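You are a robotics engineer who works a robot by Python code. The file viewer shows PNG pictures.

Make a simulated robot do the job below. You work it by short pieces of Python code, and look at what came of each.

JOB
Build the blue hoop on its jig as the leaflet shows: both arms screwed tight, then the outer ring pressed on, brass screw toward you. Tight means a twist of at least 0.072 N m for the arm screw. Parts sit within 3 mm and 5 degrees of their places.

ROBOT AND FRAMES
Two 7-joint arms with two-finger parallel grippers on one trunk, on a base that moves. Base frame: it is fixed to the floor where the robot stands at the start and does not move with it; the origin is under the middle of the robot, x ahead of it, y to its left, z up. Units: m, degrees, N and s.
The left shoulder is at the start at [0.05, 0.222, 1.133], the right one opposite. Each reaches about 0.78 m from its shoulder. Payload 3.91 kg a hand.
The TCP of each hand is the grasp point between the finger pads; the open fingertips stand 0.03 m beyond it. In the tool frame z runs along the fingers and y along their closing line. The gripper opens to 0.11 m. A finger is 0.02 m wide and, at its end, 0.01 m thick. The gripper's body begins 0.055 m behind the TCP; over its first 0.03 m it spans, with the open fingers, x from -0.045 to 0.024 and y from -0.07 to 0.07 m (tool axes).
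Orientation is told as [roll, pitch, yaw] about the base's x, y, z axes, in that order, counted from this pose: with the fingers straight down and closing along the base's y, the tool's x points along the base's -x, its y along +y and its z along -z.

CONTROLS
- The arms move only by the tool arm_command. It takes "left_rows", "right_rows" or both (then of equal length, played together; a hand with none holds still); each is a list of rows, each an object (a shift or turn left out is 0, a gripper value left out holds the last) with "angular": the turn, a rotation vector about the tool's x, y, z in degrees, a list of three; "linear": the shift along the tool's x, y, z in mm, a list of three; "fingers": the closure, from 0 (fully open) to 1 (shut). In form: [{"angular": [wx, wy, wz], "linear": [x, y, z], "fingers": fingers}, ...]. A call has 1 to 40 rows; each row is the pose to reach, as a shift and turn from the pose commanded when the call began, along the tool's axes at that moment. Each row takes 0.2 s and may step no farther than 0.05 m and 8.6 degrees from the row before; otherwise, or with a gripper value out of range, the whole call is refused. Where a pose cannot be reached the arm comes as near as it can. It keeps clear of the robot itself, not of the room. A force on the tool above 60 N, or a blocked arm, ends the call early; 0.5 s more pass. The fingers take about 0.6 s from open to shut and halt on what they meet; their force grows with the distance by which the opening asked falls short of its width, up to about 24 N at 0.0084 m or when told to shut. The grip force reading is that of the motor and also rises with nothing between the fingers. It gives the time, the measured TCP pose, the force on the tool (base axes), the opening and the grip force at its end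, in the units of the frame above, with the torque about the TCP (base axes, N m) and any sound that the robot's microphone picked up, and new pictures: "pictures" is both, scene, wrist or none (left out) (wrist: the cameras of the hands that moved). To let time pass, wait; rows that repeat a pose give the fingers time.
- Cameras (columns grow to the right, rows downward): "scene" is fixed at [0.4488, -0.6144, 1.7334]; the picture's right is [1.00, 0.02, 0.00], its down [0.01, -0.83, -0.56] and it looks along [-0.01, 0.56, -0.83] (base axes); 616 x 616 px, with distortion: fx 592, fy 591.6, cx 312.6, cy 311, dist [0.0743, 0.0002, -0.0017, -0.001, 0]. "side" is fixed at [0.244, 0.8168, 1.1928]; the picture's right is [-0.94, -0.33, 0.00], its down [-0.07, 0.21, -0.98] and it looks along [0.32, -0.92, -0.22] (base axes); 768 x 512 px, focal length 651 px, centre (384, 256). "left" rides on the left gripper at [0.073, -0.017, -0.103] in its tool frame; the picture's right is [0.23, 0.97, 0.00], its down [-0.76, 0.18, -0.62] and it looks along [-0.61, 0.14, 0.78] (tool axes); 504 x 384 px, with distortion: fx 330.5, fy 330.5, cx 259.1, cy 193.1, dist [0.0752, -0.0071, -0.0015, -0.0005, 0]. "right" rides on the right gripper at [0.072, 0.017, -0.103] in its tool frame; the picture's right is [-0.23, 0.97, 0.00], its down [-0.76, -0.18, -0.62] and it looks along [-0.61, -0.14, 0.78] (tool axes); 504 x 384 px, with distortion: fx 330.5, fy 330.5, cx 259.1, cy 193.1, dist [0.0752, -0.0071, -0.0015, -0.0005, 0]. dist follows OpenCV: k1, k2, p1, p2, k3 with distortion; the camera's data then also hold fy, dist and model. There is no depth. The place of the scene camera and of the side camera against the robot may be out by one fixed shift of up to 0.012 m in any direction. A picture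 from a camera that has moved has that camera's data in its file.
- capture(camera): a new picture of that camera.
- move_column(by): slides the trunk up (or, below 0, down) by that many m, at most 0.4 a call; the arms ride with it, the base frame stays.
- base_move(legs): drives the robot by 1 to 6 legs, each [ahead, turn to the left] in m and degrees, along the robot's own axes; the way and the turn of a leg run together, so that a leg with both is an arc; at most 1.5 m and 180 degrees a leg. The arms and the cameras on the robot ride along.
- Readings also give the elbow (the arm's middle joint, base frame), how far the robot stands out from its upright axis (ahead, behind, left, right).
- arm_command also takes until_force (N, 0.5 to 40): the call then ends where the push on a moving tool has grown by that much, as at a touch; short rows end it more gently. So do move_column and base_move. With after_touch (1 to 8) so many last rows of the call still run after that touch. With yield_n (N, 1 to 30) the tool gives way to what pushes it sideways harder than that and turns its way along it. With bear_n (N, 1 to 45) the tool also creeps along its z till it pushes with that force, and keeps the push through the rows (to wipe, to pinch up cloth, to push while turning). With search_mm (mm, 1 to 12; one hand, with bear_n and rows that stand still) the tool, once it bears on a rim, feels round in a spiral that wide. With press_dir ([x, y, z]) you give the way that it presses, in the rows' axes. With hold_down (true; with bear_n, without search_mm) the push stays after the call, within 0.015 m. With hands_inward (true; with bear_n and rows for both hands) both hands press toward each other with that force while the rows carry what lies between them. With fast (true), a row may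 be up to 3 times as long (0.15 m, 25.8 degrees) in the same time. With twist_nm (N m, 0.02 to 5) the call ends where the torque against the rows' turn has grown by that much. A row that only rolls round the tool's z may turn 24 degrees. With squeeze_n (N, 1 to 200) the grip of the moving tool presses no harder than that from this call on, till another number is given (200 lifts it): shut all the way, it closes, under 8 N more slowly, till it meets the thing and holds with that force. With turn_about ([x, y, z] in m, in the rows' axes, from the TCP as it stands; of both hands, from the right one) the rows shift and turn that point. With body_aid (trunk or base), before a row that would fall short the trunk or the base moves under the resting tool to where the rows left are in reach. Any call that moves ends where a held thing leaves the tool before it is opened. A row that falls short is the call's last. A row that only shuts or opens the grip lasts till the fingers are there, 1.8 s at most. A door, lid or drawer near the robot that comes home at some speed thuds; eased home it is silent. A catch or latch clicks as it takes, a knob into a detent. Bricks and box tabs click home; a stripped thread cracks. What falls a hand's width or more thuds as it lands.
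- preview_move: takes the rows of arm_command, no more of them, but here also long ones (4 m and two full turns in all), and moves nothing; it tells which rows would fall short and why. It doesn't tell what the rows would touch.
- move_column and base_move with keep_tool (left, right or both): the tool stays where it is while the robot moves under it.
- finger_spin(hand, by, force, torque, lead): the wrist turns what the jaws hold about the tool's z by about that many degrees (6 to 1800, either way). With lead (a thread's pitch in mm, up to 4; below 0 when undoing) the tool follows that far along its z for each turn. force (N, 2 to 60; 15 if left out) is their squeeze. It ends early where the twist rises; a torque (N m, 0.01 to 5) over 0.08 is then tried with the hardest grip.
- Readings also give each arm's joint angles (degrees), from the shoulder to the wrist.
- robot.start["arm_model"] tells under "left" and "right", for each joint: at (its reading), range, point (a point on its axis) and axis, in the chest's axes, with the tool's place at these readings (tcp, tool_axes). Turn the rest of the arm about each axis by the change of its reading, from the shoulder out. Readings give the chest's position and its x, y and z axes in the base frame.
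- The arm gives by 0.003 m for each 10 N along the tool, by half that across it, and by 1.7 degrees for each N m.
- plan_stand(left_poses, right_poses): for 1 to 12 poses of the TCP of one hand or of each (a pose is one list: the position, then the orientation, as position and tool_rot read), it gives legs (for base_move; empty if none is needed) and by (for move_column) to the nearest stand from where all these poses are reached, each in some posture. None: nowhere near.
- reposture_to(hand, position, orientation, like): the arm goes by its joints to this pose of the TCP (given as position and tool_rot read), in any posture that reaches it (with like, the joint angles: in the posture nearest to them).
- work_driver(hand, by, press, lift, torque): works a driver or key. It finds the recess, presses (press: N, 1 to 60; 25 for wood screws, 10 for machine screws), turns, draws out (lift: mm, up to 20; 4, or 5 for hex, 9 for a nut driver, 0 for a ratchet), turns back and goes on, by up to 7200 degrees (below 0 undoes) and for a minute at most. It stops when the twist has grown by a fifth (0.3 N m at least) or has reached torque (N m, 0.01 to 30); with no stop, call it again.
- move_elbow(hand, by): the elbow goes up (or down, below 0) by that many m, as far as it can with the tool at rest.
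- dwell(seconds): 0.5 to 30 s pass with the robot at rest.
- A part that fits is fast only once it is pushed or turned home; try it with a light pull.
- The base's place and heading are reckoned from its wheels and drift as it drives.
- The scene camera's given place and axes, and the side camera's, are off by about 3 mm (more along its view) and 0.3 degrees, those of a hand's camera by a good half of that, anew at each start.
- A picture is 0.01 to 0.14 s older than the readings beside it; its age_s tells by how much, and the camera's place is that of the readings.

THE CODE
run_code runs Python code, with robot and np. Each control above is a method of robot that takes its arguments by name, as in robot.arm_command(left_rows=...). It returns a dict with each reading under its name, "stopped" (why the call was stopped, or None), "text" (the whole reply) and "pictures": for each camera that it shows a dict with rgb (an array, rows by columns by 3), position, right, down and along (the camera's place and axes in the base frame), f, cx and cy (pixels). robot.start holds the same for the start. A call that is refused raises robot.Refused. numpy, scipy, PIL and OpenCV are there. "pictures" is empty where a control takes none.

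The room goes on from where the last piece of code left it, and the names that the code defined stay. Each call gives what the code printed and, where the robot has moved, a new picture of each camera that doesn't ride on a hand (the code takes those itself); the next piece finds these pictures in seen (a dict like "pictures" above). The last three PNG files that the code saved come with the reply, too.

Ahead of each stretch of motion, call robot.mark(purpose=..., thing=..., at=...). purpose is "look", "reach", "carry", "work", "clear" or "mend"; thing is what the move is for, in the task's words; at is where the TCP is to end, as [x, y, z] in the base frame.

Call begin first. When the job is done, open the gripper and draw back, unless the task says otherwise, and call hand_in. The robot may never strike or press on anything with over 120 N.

Request:
begin()

```text
The code runs in /workdir/runs/start0.
t: 0.0
left_position: [0.3965, 0.0744, 1.1252]
left_tool_rot: [0.0, -0.1, 0.1]
left_force: [-0.8, 0.1, -0.2]
left_wrist_torque: [0.01, -0.02, 0.02]
left_width: 0.11
left_gripper_force: 0.0
left_joint angles: [113.6, 26.4, -84.7, 96.7, -66.7, 102.6, -106.1]
left_elbow: [0.301, 0.3377, 1.2425]
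right_position: [0.2842, -0.1902, 1.0994]
right_tool_rot: [0.1, 0.0, -0.1]
right_force: [0.5, -0.7, 0.1]
right_wrist_torque: [0.02, 0.0, 0.01]
right_width: 0.1102
right_gripper_force: 0.0
right_joint angles: [97.5, 52.6, -60.6, 130.1, -62.0, 112.9, -95.5]
right_elbow: [0.2421, -0.4473, 1.1686]
trunk travel left (down, up): [-0.375, 0.107]
robot x, y, heading: [-0.0025, -0.0007, -0.1]
stands out: [0.442, 0.293, 0.397, 0.516]
chest position: [-0.0003, 0.0001, 1.132]
chest axes: [[1.0, 0.0, 0.0], [0.0, 1.0, 0.0], [0.0, 0.0, 1.0]]
at 0 s; pictures: scene, side
```

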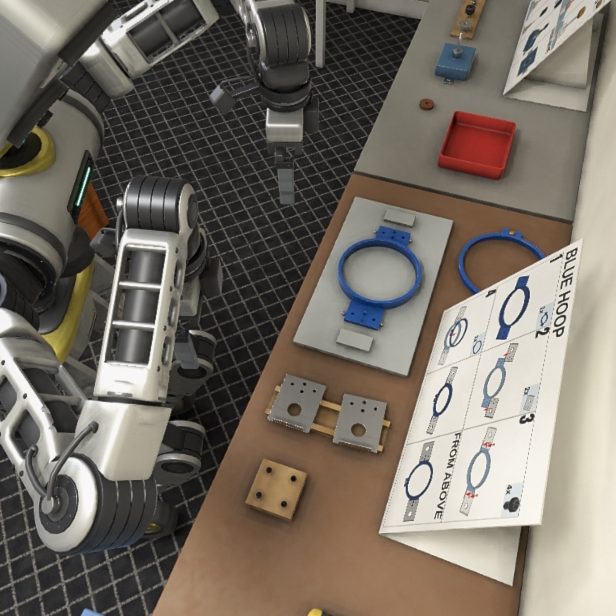

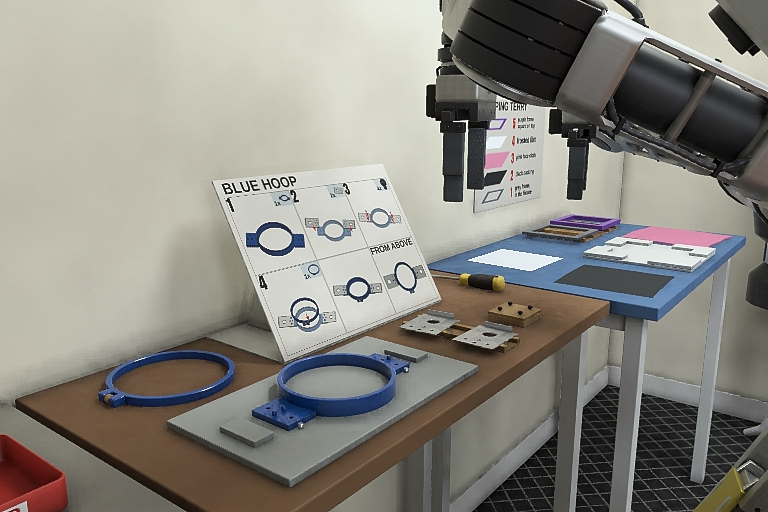

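```python
from PIL import Image
import cv2, os
print(robot.start.keys())
print(robot.start['pictures'].keys())
print(robot.start['arm_model'])
P={}
for c in ['scene','side','left','right']:
    r=robot.capture(camera=c)
    P[c]=r['pictures'][c]
    print(c,{k:v for k,v in P[c].items() if k!='rgb'})
    Image.fromarray(P[c]['rgb']).save(f'{c}0.png')
def crop(p,box,s,name):
    im=Image.fromarray(p['rgb'] if isinstance(p,dict) else p).crop(box)
    im=im.resize((int(im.width*s),int(im.height*s)),Image.LANCZOS); im.save(name); return im
crop(P['side'],(200,150,460,370),4,'leaf_side.png')
im=crop(P['scene'],(370,230,600,550),4,'leaf_scene.png'); im.rotate(90,expand=True).save('leaf_scene.png')
Image.fromarray(np.hstack([P['left']['rgb'],P['right']['rgb']])).save('hands0.png')
print(os.getcwd())
```

```text
dict_keys(['stopped', 'text', 't', 'left_position', 'left_tool_rot', 'left_force', 'left_wrist_torque', 'left_width', 'left_gripper_force', 'left_joint angles', 'left_elbow', 'right_position', 'right_tool_rot', 'right_force', 'right_wrist_torque', 'right_width', 'right_gripper_force', 'right_joint angles', 'right_elbow', 'trunk travel left (down, up)', 'robot x, y, heading', 'stands out', 'chest position', 'chest axes', 'pictures', 'arm_model'])
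dict_keys(['scene', 'right', 'left', 'side'])
{'left': {'at': [113.57, 26.45, -84.71, 96.71, -66.71, 102.56, -106.05], 'range': [[-66.0, 170.0], [-23.0, 147.0], [-147.0, 147.0], [2.0, 144.0], [-164.0, 164.0], [-115.0, 115.0], [-172.0, 172.0]], 'point': [[0.05, 0.1578, 0.0], [0.05, 0.2222, 0.0], [0.1233, 0.262, 0.032], [0.3016, 0.337, 0.1118], [0.3438, 0.2573, 0.1396], [0.3969, 0.0737, 0.1823], [0.3969, 0.0737, 0.1273]], 'axis': [[0.0, -1.0, 0.0], [-0.3999, 0.0, 0.9166], [-0.8206, -0.4454, -0.358], [0.4358, -0.0825, -0.8963], [-0.2713, 0.9374, -0.2182], [0.9606, 0.2781, 0.0003], [-0.0005, 0.0007, 1.0]], 'slides': [False, False, False, False, False, False, False], 'tcp': [0.397, 0.0736, -0.0077], 'tool_axes': [[-1.0, -0.0016, -0.0005], [-0.0016, 1.0, -0.0007], [0.0005, -0.0007, -1.0]]}, 'right': {'at': [97.51, 52.59, -60.65, 130.13, -62.01, 112.92, -95.46], 'range': [[-66.0, 170.0], [-23.0, 147.0], [-147.0, 147.0], [2.0, 144.0], [-164.0, 164.0], [-115.0, 115.0], [-172.0, 172.0]], 'point': [[0.05, -0.1578, 0.0], [0.05, -0.2222, 0.0], [0.1038, -0.2932, 0.0071], [0.2417, -0.448, 0.0352], [0.267, -0.3689, 0.0797], [0.2842, -0.1893, 0.156], [0.2842, -0.1893, 0.101]], 'axis': [[0.0, -1.0, 0.0], [0.1307, 0.0, -0.9914], [0.6023, -0.7943, 0.0794], [-0.4999, -0.2978, 0.8133], [0.0877, 0.9168, 0.3896], [-0.9955, 0.0952, 0.0], [0.0, 0.0001, -1.0]], 'slides': [False, False, False, False, False, False, False], 'tcp': [0.2842, -0.1893, -0.034], 'tool_axes': [[-1.0, 0.0001, 0.0], [0.0001, 1.0, 0.0001], [0.0, 0.0001, -1.0]]}}
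scene {'position': array([ 0.4488, -0.6144,  1.7334]), 'right': array([0.9999, 0.0168, 0.    ]), 'down': array([ 0.0139, -0.8256, -0.5641]), 'along': array([-0.0095,  0.5641, -0.8257]), 'f': 592.0, 'cx': 312.6, 'cy': 311.0, 'fy': 591.6, 'dist': array([ 0.0743,  0.0002, -0.0017, -0.001 ,  0.    ]), 'model': 'radial', 'age_s': 0.109}
side {'position': array([0.244 , 0.8168, 1.1928]), 'right': array([-0.9446, -0.3282,  0.    ]), 'down': array([-0.0718,  0.2068, -0.9758]), 'along': array([ 0.3202, -0.9217, -0.2189]), 'f': 650.8, 'cx': 384.0, 'cy': 256.0, 'age_s': 0.117}
left {'position': array([0.3237, 0.056 , 1.2287]), 'right': array([-2.292e-01,  9.734e-01, -3.000e-04]), 'down': array([0.7607, 0.1793, 0.6239]), 'along': array([ 0.6073,  0.1428, -0.7815]), 'f': 330.5, 'cx': 259.1, 'cy': 193.1, 'fy': 330.5, 'dist': array([ 0.0752, -0.0071, -0.0015, -0.0005,  0.    ]), 'model': 'radial', 'age_s': 0.12}
right {'position': array([ 0.2117, -0.1731,  1.2017]), 'right': array([ 2.288e-01,  9.734e-01, -1.000e-04]), 'down': array([ 0.7611, -0.1788,  0.6235]), 'along': array([ 0.607 , -0.1427, -0.7818]), 'f': 330.5, 'cx': 259.1, 'cy': 193.1, 'fy': 330.5, 'dist': array([ 0.0752, -0.0071, -0.0015, -0.0005,  0.    ]), 'model': 'radial', 'age_s': 0.107}
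/workdir/runs/start0
at 0 s; pictures: leaf_side.png, leaf_scene.png, hands0.png
```

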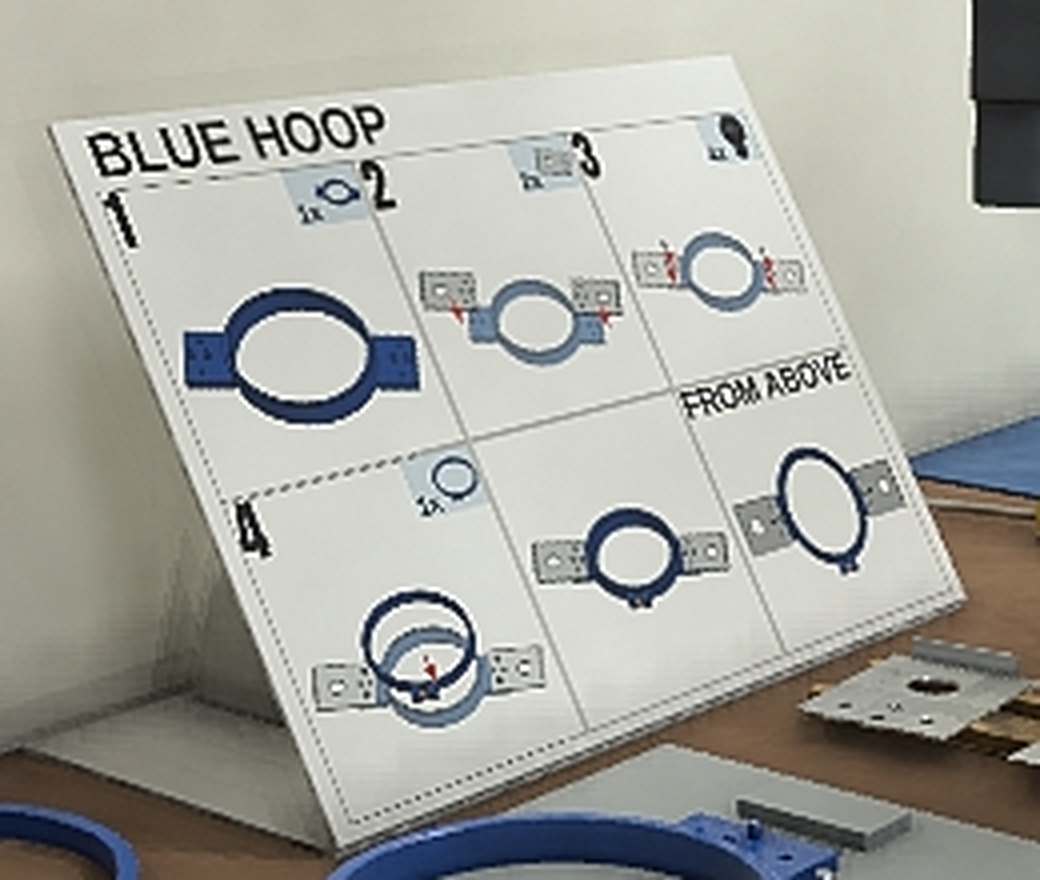

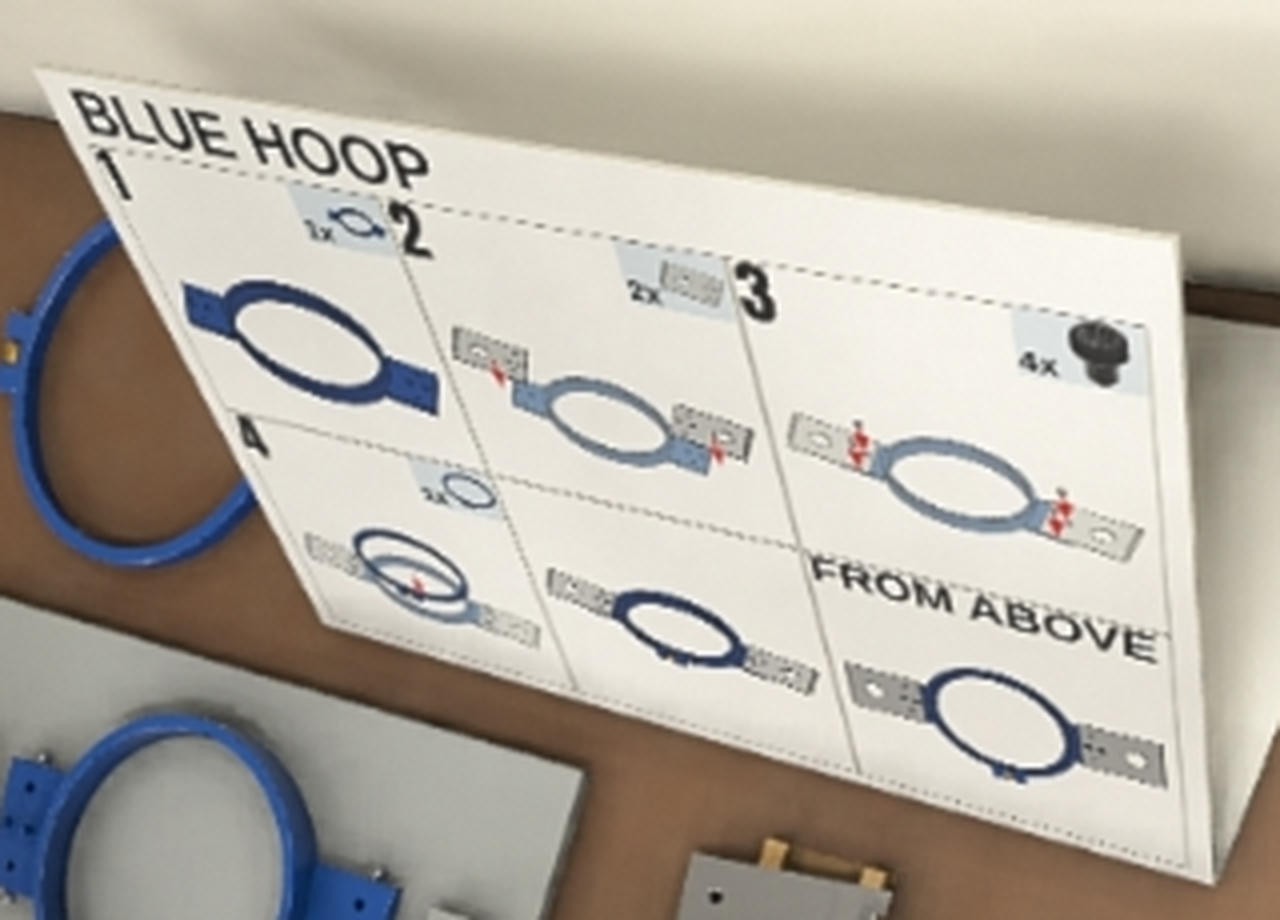

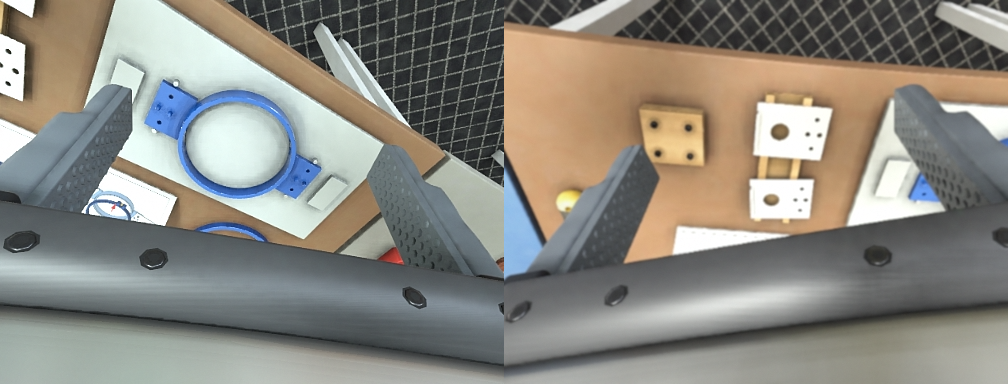

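```python
from scipy.spatial.transform import Rotation as Rot
from scipy.optimize import least_squares
np.set_printoptions(precision=4,suppress=True,linewidth=150)
def Kmat(p): return np.array([[p['f'],0,p['cx']],[0,p.get('fy',p['f']),p['cy']],[0,0,1.]])
def Rcam(p): return np.array([p['right'],p['down'],p['along']],float)
def ray(p,uv):
    d=np.array(p.get('dist',np.zeros(5)),float)
    n=cv2.undistortPoints(np.array([[uv]],float),Kmat(p),d)[0,0]
    v=Rcam(p).T@np.array([n[0],n[1],1]); return np.array(p['position'],float),v/np.linalg.norm(v)
def onz(p,uv,z):
    o,v=ray(p,uv); return o+v*(z-o[2])/v[2]
def proj(p,X):
    X=np.atleast_2d(np.array(X,float)); Xc=(X-p['position'])@Rcam(p).T
    d=np.array(p.get('dist',np.zeros(5)),float)
    uv,_=cv2.projectPoints(Xc,np.zeros(3),np.zeros(3),Kmat(p),d); return uv[:,0]
def tri(obs):
    A=np.zeros((3,3));b=np.zeros(3)
    rs=[ray(p,uv) for p,uv in obs]
    for o,v in rs:
        M=np.eye(3)-np.outer(v,v);A+=M;b+=M@o
    X=np.linalg.solve(A,b)
    return X,[round(1000*np.linalg.norm(np.cross(X-o,v)),1) for o,v in rs]
from PIL import ImageDraw
def zoom(p,box,s,name,step=10,pts=None):
    im=Image.fromarray(p['rgb']).crop(box); im=im.resize((int(im.width*s),int(im.height*s)),Image.BICUBIC)
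    d=ImageDraw.Draw(im)
    for x in range((box[0]//step+1)*step,box[2],step):
        X=(x-box[0]+.5)*s; d.line([X,0,X,6],fill=(255,0,0)); d.text((X+2,6),str(x),fill=(255,0,0))
    for y in range((box[1]//step+1)*step,box[3],step):
        Y=(y-box[1]+.5)*s; d.line([0,Y,6,Y],fill=(255,0,0)); d.text((8,Y-5),str(y),fill=(255,0,0))
    if pts is not None:
        for u,v in pts:
            X=(u-box[0]+.5)*s;Y=(v-box[1]+.5)*s
            d.ellipse([X-1.5,Y-1.5,X+1.5,Y+1.5],fill=(255,0,255))
    if name: im.save(name)
    return im
zoom(P['scene'],(280,180,480,390),6,'a.png')
zoom(P['scene'],(230,360,410,540),6,'b.png')
zoom(P['side'],(380,260,560,380),7,'c.png')
```

```text
at 0 s; pictures: a.png, b.png, c.png
```

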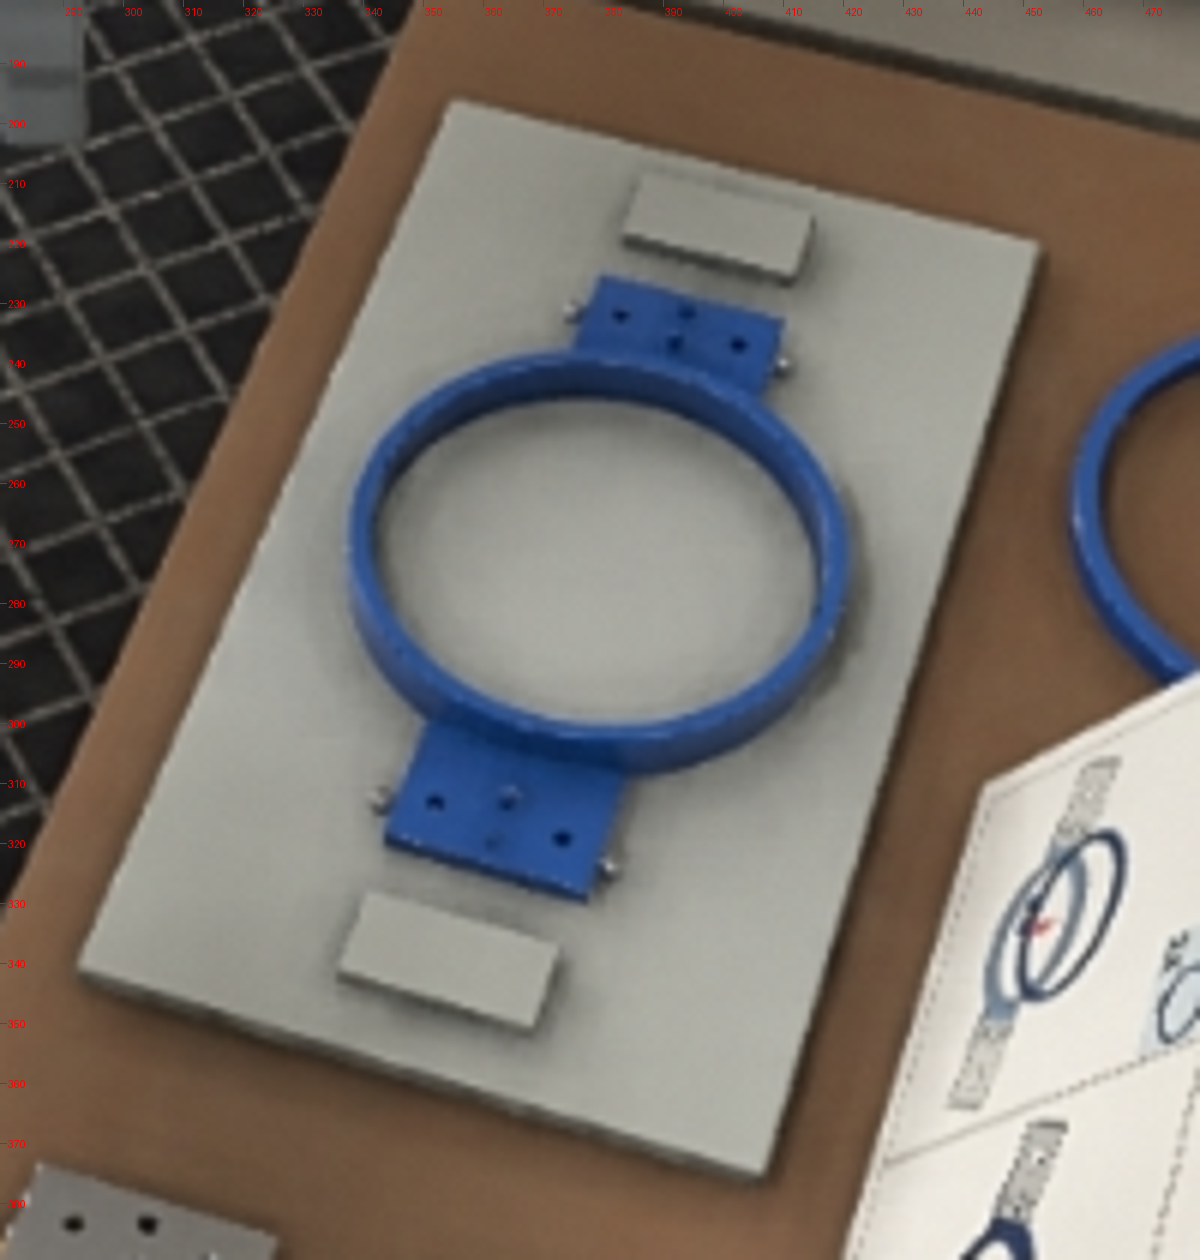

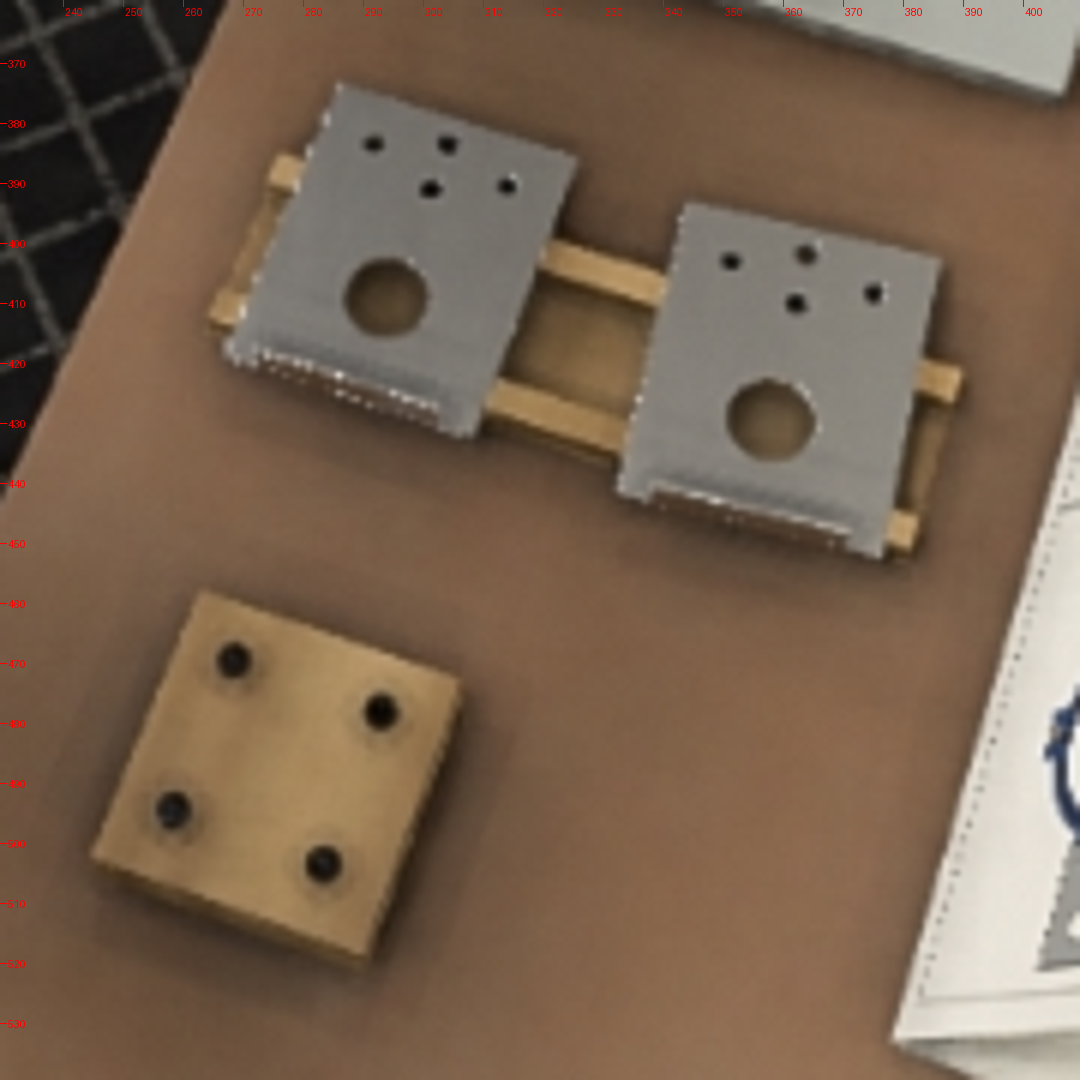

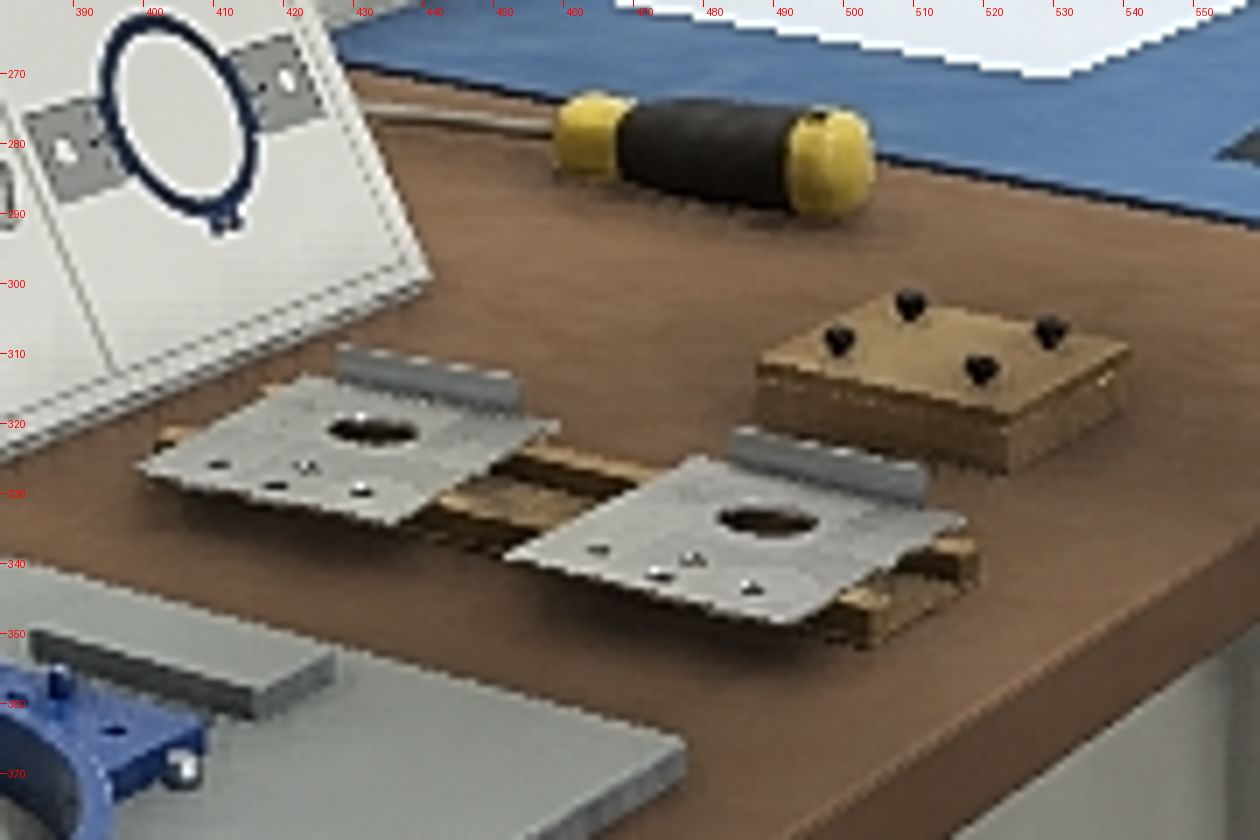

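```python
zoom(P['side'],(85,330,485,495),3.5,'a.png',20)
zoom(P['left'],(90,40,370,250),5,'b.png')
zoom(P['right'],(30,70,440,250),3.5,'c.png',20)
```

```text
at 0 s; pictures: a.png, b.png, c.png
```

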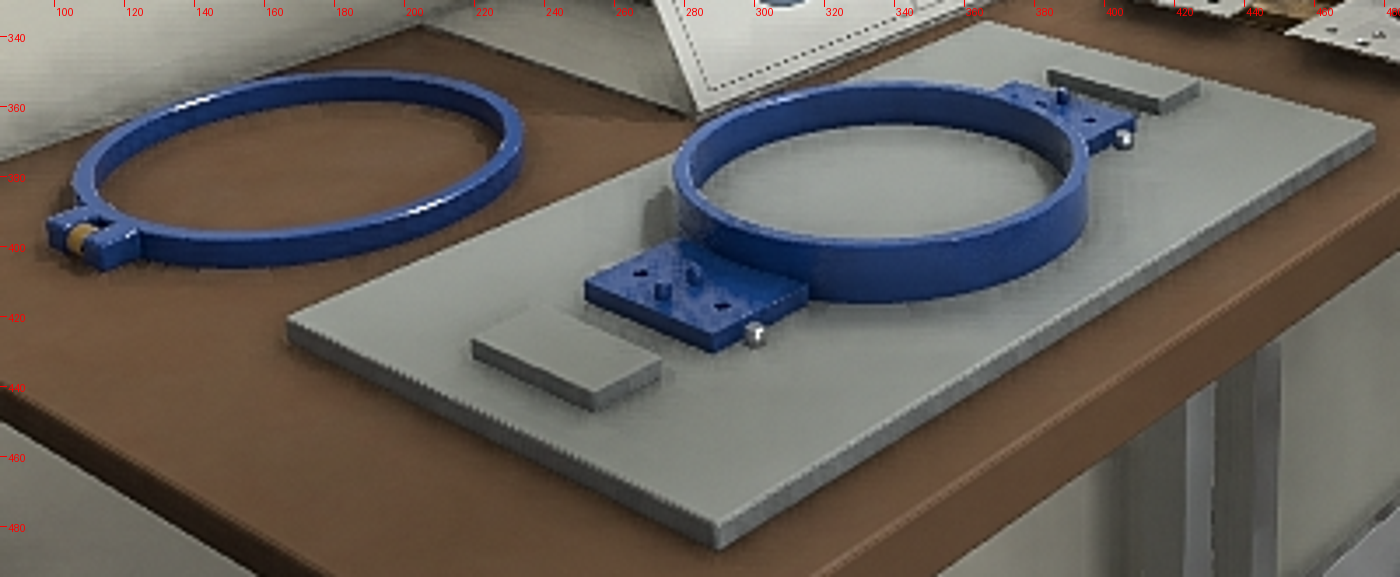

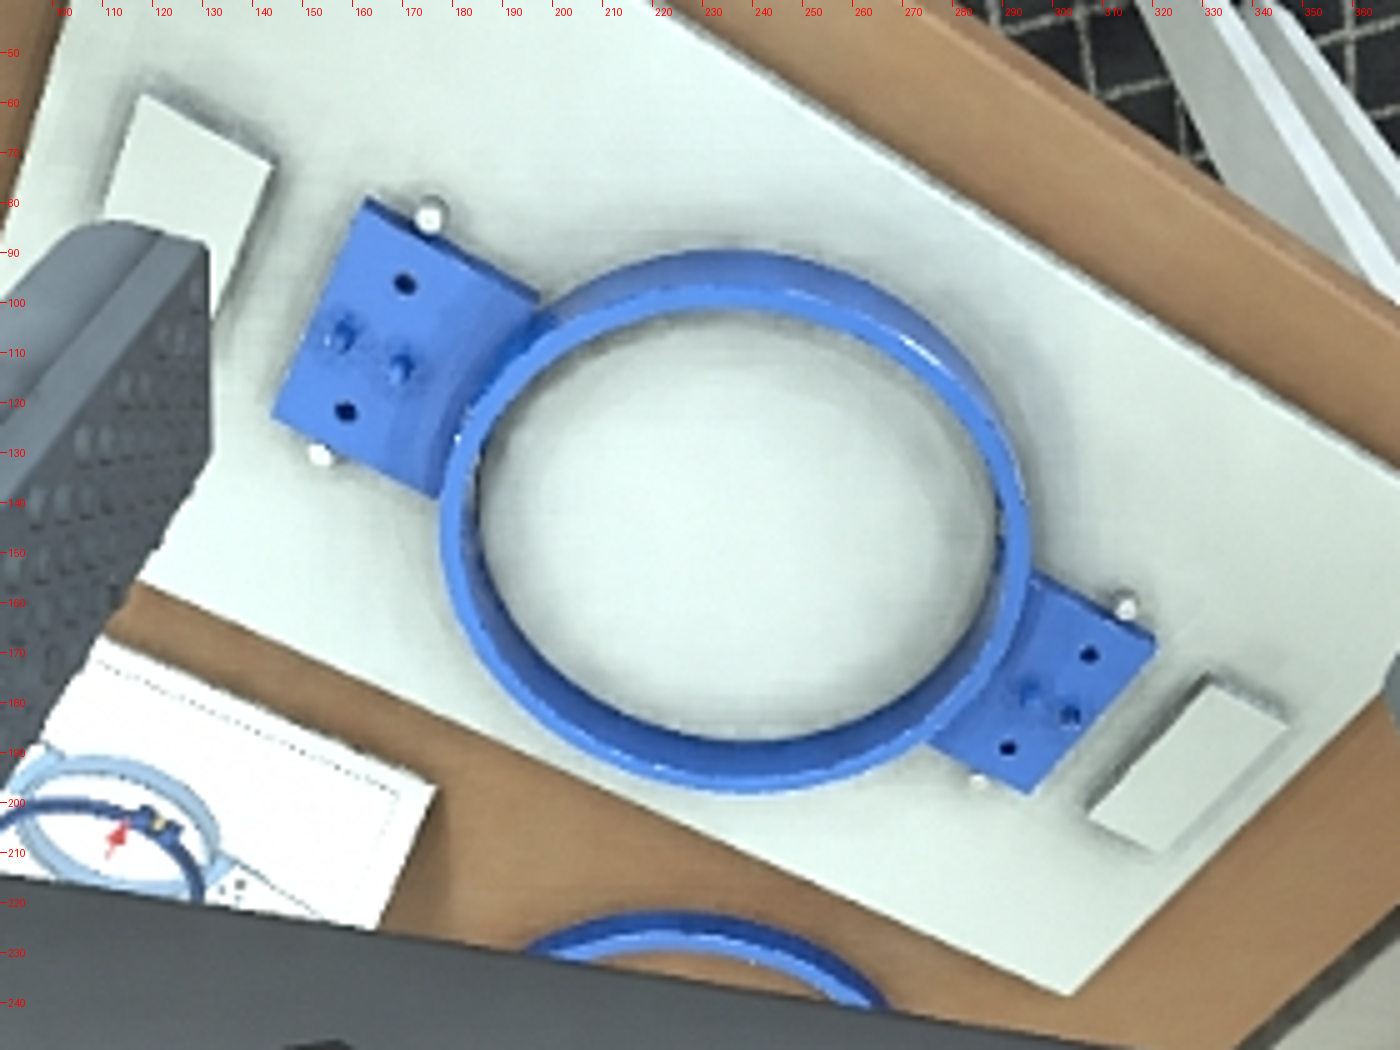

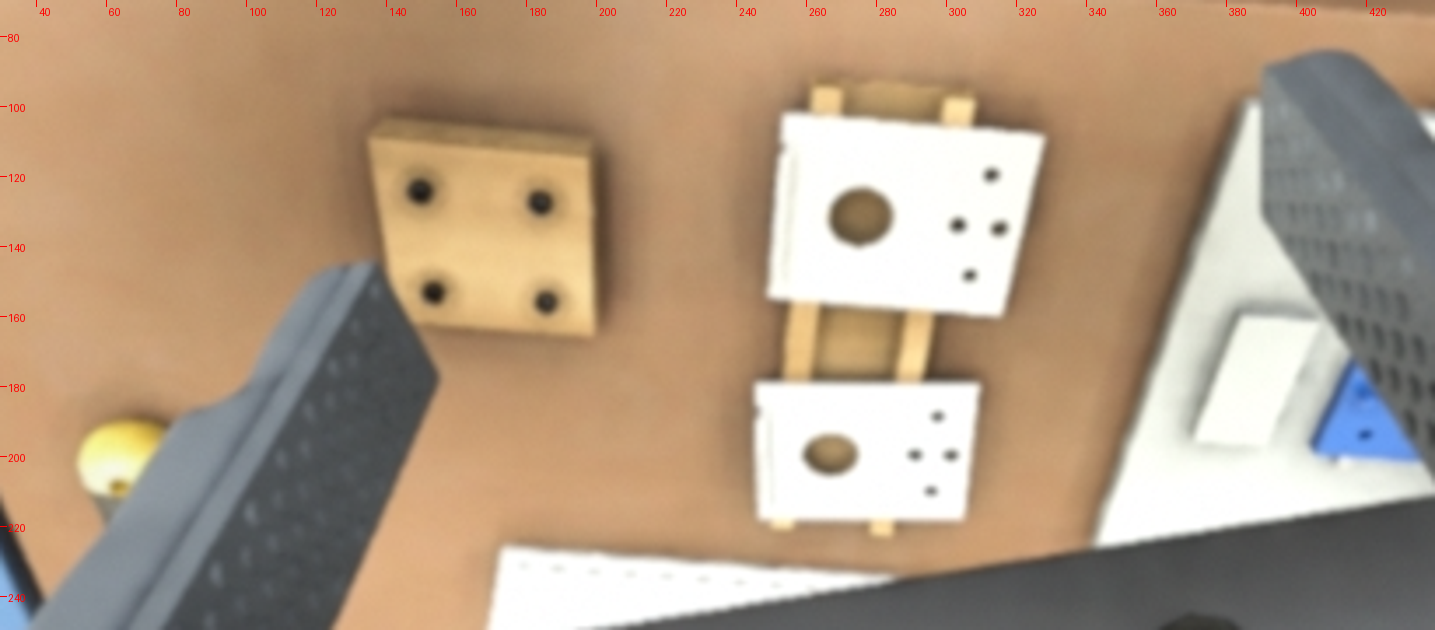

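```python
def Z(box,s,X,Y): return (box[0]+X/s-.5, box[1]+Y/s-.5)
def blob(p,uv,r=3.0,dark=True,it=4):
    g=p['rgb'].astype(float).mean(2); u,v=uv
    for _ in range(it):
        R=int(np.ceil(r+3)); x0=int(round(u));y0=int(round(v))
        ys,xs=np.mgrid[y0-R:y0+R+1,x0-R:x0+R+1]
        G=g[ys,xs]; d=np.hypot(xs-u,ys-v)
        bg=np.median(G[(d>r)&(d<r+2)])
        w=(bg-G) if dark else (G-bg)
        w=np.clip(w-0.25*w[d<=r].max(),0,None)*(d<=r)
        u=(w*xs).sum()/w.sum(); v=(w*ys).sum()/w.sum()
    return (u,v)
sa=lambda X,Y:Z((280,180),6,X,Y); sb=lambda X,Y:Z((230,360),6,X,Y); sc=lambda X,Y:Z((380,260),7,X,Y)
sd=lambda X,Y:Z((85,330),3.5,X,Y); lb=lambda X,Y:Z((90,40),5,X,Y); rc=lambda X,Y:Z((30,70),3.5,X,Y)
S,D,L,R_=P['scene'],P['side'],P['left'],P['right']
obs0={
'RhN':[('scene',sa(435,801)),('left',lb(405,284)),('side',sc(115,730))],
'RhF':[('scene',sa(562,838)),('left',lb(346,412)),('side',sc(12,695)),('right',rc(1366,435))],
'LhN':[('scene',sa(620,316)),('left',lb(1089,654)),('side',sd(722,306))],
'LhF':[('scene',sa(738,345)),('left',lb(1008,748)),('side',sd(640,272))],
'A1n':[('scene',sb(374,144)),('right',rc(991,175)),('side',sc(752,588))],
'A1f':[('scene',sb(507,186)),('right',rc(969,275)),('side',sc(598,550))],
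'A1p1':[('scene',sb(447,145)),('right',rc(999,229)),('side',sc(660,574))],
'A1p2':[('scene',sb(431,189)),('right',rc(958,225))],
'A2n':[('scene',sb(730,261)),('right',rc(937,416)),('side',sc(360,490))],
'A2f':[('scene',sb(873,293)),('right',rc(931,491)),('side',sc(218,465))],
'A2p1':[('scene',sb(806,254)),('right',rc(951,455)),('side',sc(276,485))],
'A2p2':[('scene',sb(796,303)),('right',rc(915,455))],
'S1':[('scene',sb(234,660)),('right',rc(540,202)),('side',sc(982,368))],
'S2':[('scene',sb(381,712)),('right',rc(546,302)),('side',sc(839,340))],
'S3':[('scene',sb(173,810)),('right',rc(420,191)),('side',sc(1051,330))],
'S4':[('scene',sb(323,864)),('right',rc(433,292)),('side',sc(910,303))],
}
X0={}
for k,o in obs0.items():
    oo=[(c,blob(P[c],uv,3.0 if c!='side' else 2.5) if (c!='side' or k[0] in 'SLR') else uv) for c,uv in o]
    obs0[k]=oo
    X0[k],e=tri([(P[c],uv) for c,uv in oo]); print(k,X0[k],e, tri([(P[c],uv) for c,uv in oo[:2]])[0])
```

```text
RhN [ 0.5097 -0.0097  0.8401] [np.float64(1.7), np.float64(4.7), np.float64(3.3)] [ 0.5078 -0.0102  0.8406]
RhF [ 0.5436 -0.0235  0.8402] [np.float64(5.3), np.float64(1.2), np.float64(4.5), np.float64(0.8)] [ 0.5457 -0.0227  0.84  ]
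LhN [0.5755 0.1875 0.8397] [np.float64(2.0), np.float64(4.9), np.float64(3.1)] [0.5743 0.1875 0.8385]
LhF [0.6135 0.1748 0.8398] [np.float64(2.4), np.float64(4.9), np.float64(2.8)] [0.6125 0.1749 0.8385]
A1n [ 0.4058 -0.1505  0.8336] [np.float64(0.9), np.float64(3.5), np.float64(3.2)] [ 0.4047 -0.15    0.8313]
A1f [ 0.4437 -0.1632  0.8336] [np.float64(0.9), np.float64(3.4), np.float64(3.3)] [ 0.4425 -0.1628  0.8315]
A1p1 [ 0.4267 -0.1506  0.8342] [np.float64(0.7), np.float64(3.4), np.float64(3.3)] [ 0.4256 -0.15    0.8317]
A1p2 [ 0.4211 -0.164   0.8314] [np.float64(1.8), np.float64(1.8)] [ 0.4211 -0.164   0.8314]
A2n [ 0.5062 -0.1851  0.8335] [np.float64(0.8), np.float64(3.5), np.float64(3.4)] [ 0.5051 -0.1847  0.8313]
A2f [ 0.545 -0.194  0.833] [np.float64(1.0), np.float64(2.9), np.float64(2.5)] [ 0.5442 -0.1938  0.8315]
A2p1 [ 0.5269 -0.1828  0.8336] [np.float64(1.0), np.float64(3.0), np.float64(2.7)] [ 0.5261 -0.1825  0.8319]
A2p2 [ 0.5227 -0.1971  0.8316] [np.float64(1.7), np.float64(1.7)] [ 0.5227 -0.1971  0.8316]
S1 [ 0.376  -0.3027  0.8426] [np.float64(0.7), np.float64(3.1), np.float64(2.8)] [ 0.3747 -0.3026  0.8414]
S2 [ 0.4139 -0.3155  0.8424] [np.float64(0.7), np.float64(3.1), np.float64(2.9)] [ 0.4127 -0.3154  0.8411]
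S3 [ 0.3635 -0.3404  0.8425] [np.float64(0.6), np.float64(3.0), np.float64(2.9)] [ 0.3621 -0.3403  0.8414]
S4 [ 0.4013 -0.3533  0.8422] [np.float64(0.6), np.float64(3.0), np.float64(2.9)] [ 0.3999 -0.3533  0.8409]
at 0 s; pictures: none, as the robot has not moved
```

```python
g=(np.clip(S['rgb']/255.,0,1)**0.65*255).astype(np.uint8)
zoom({'rgb':g},(0,0,360,616),2,'a.png',40)
g=(np.clip(D['rgb']/255.,0,1)**0.75*255).astype(np.uint8)
zoom({'rgb':g},(380,200,768,512),3,'b.png',20)
zoom(S,(440,200,600,320),7,'c.png',10)
```

```text
at 0 s; pictures: a.png, b.png, c.png
```

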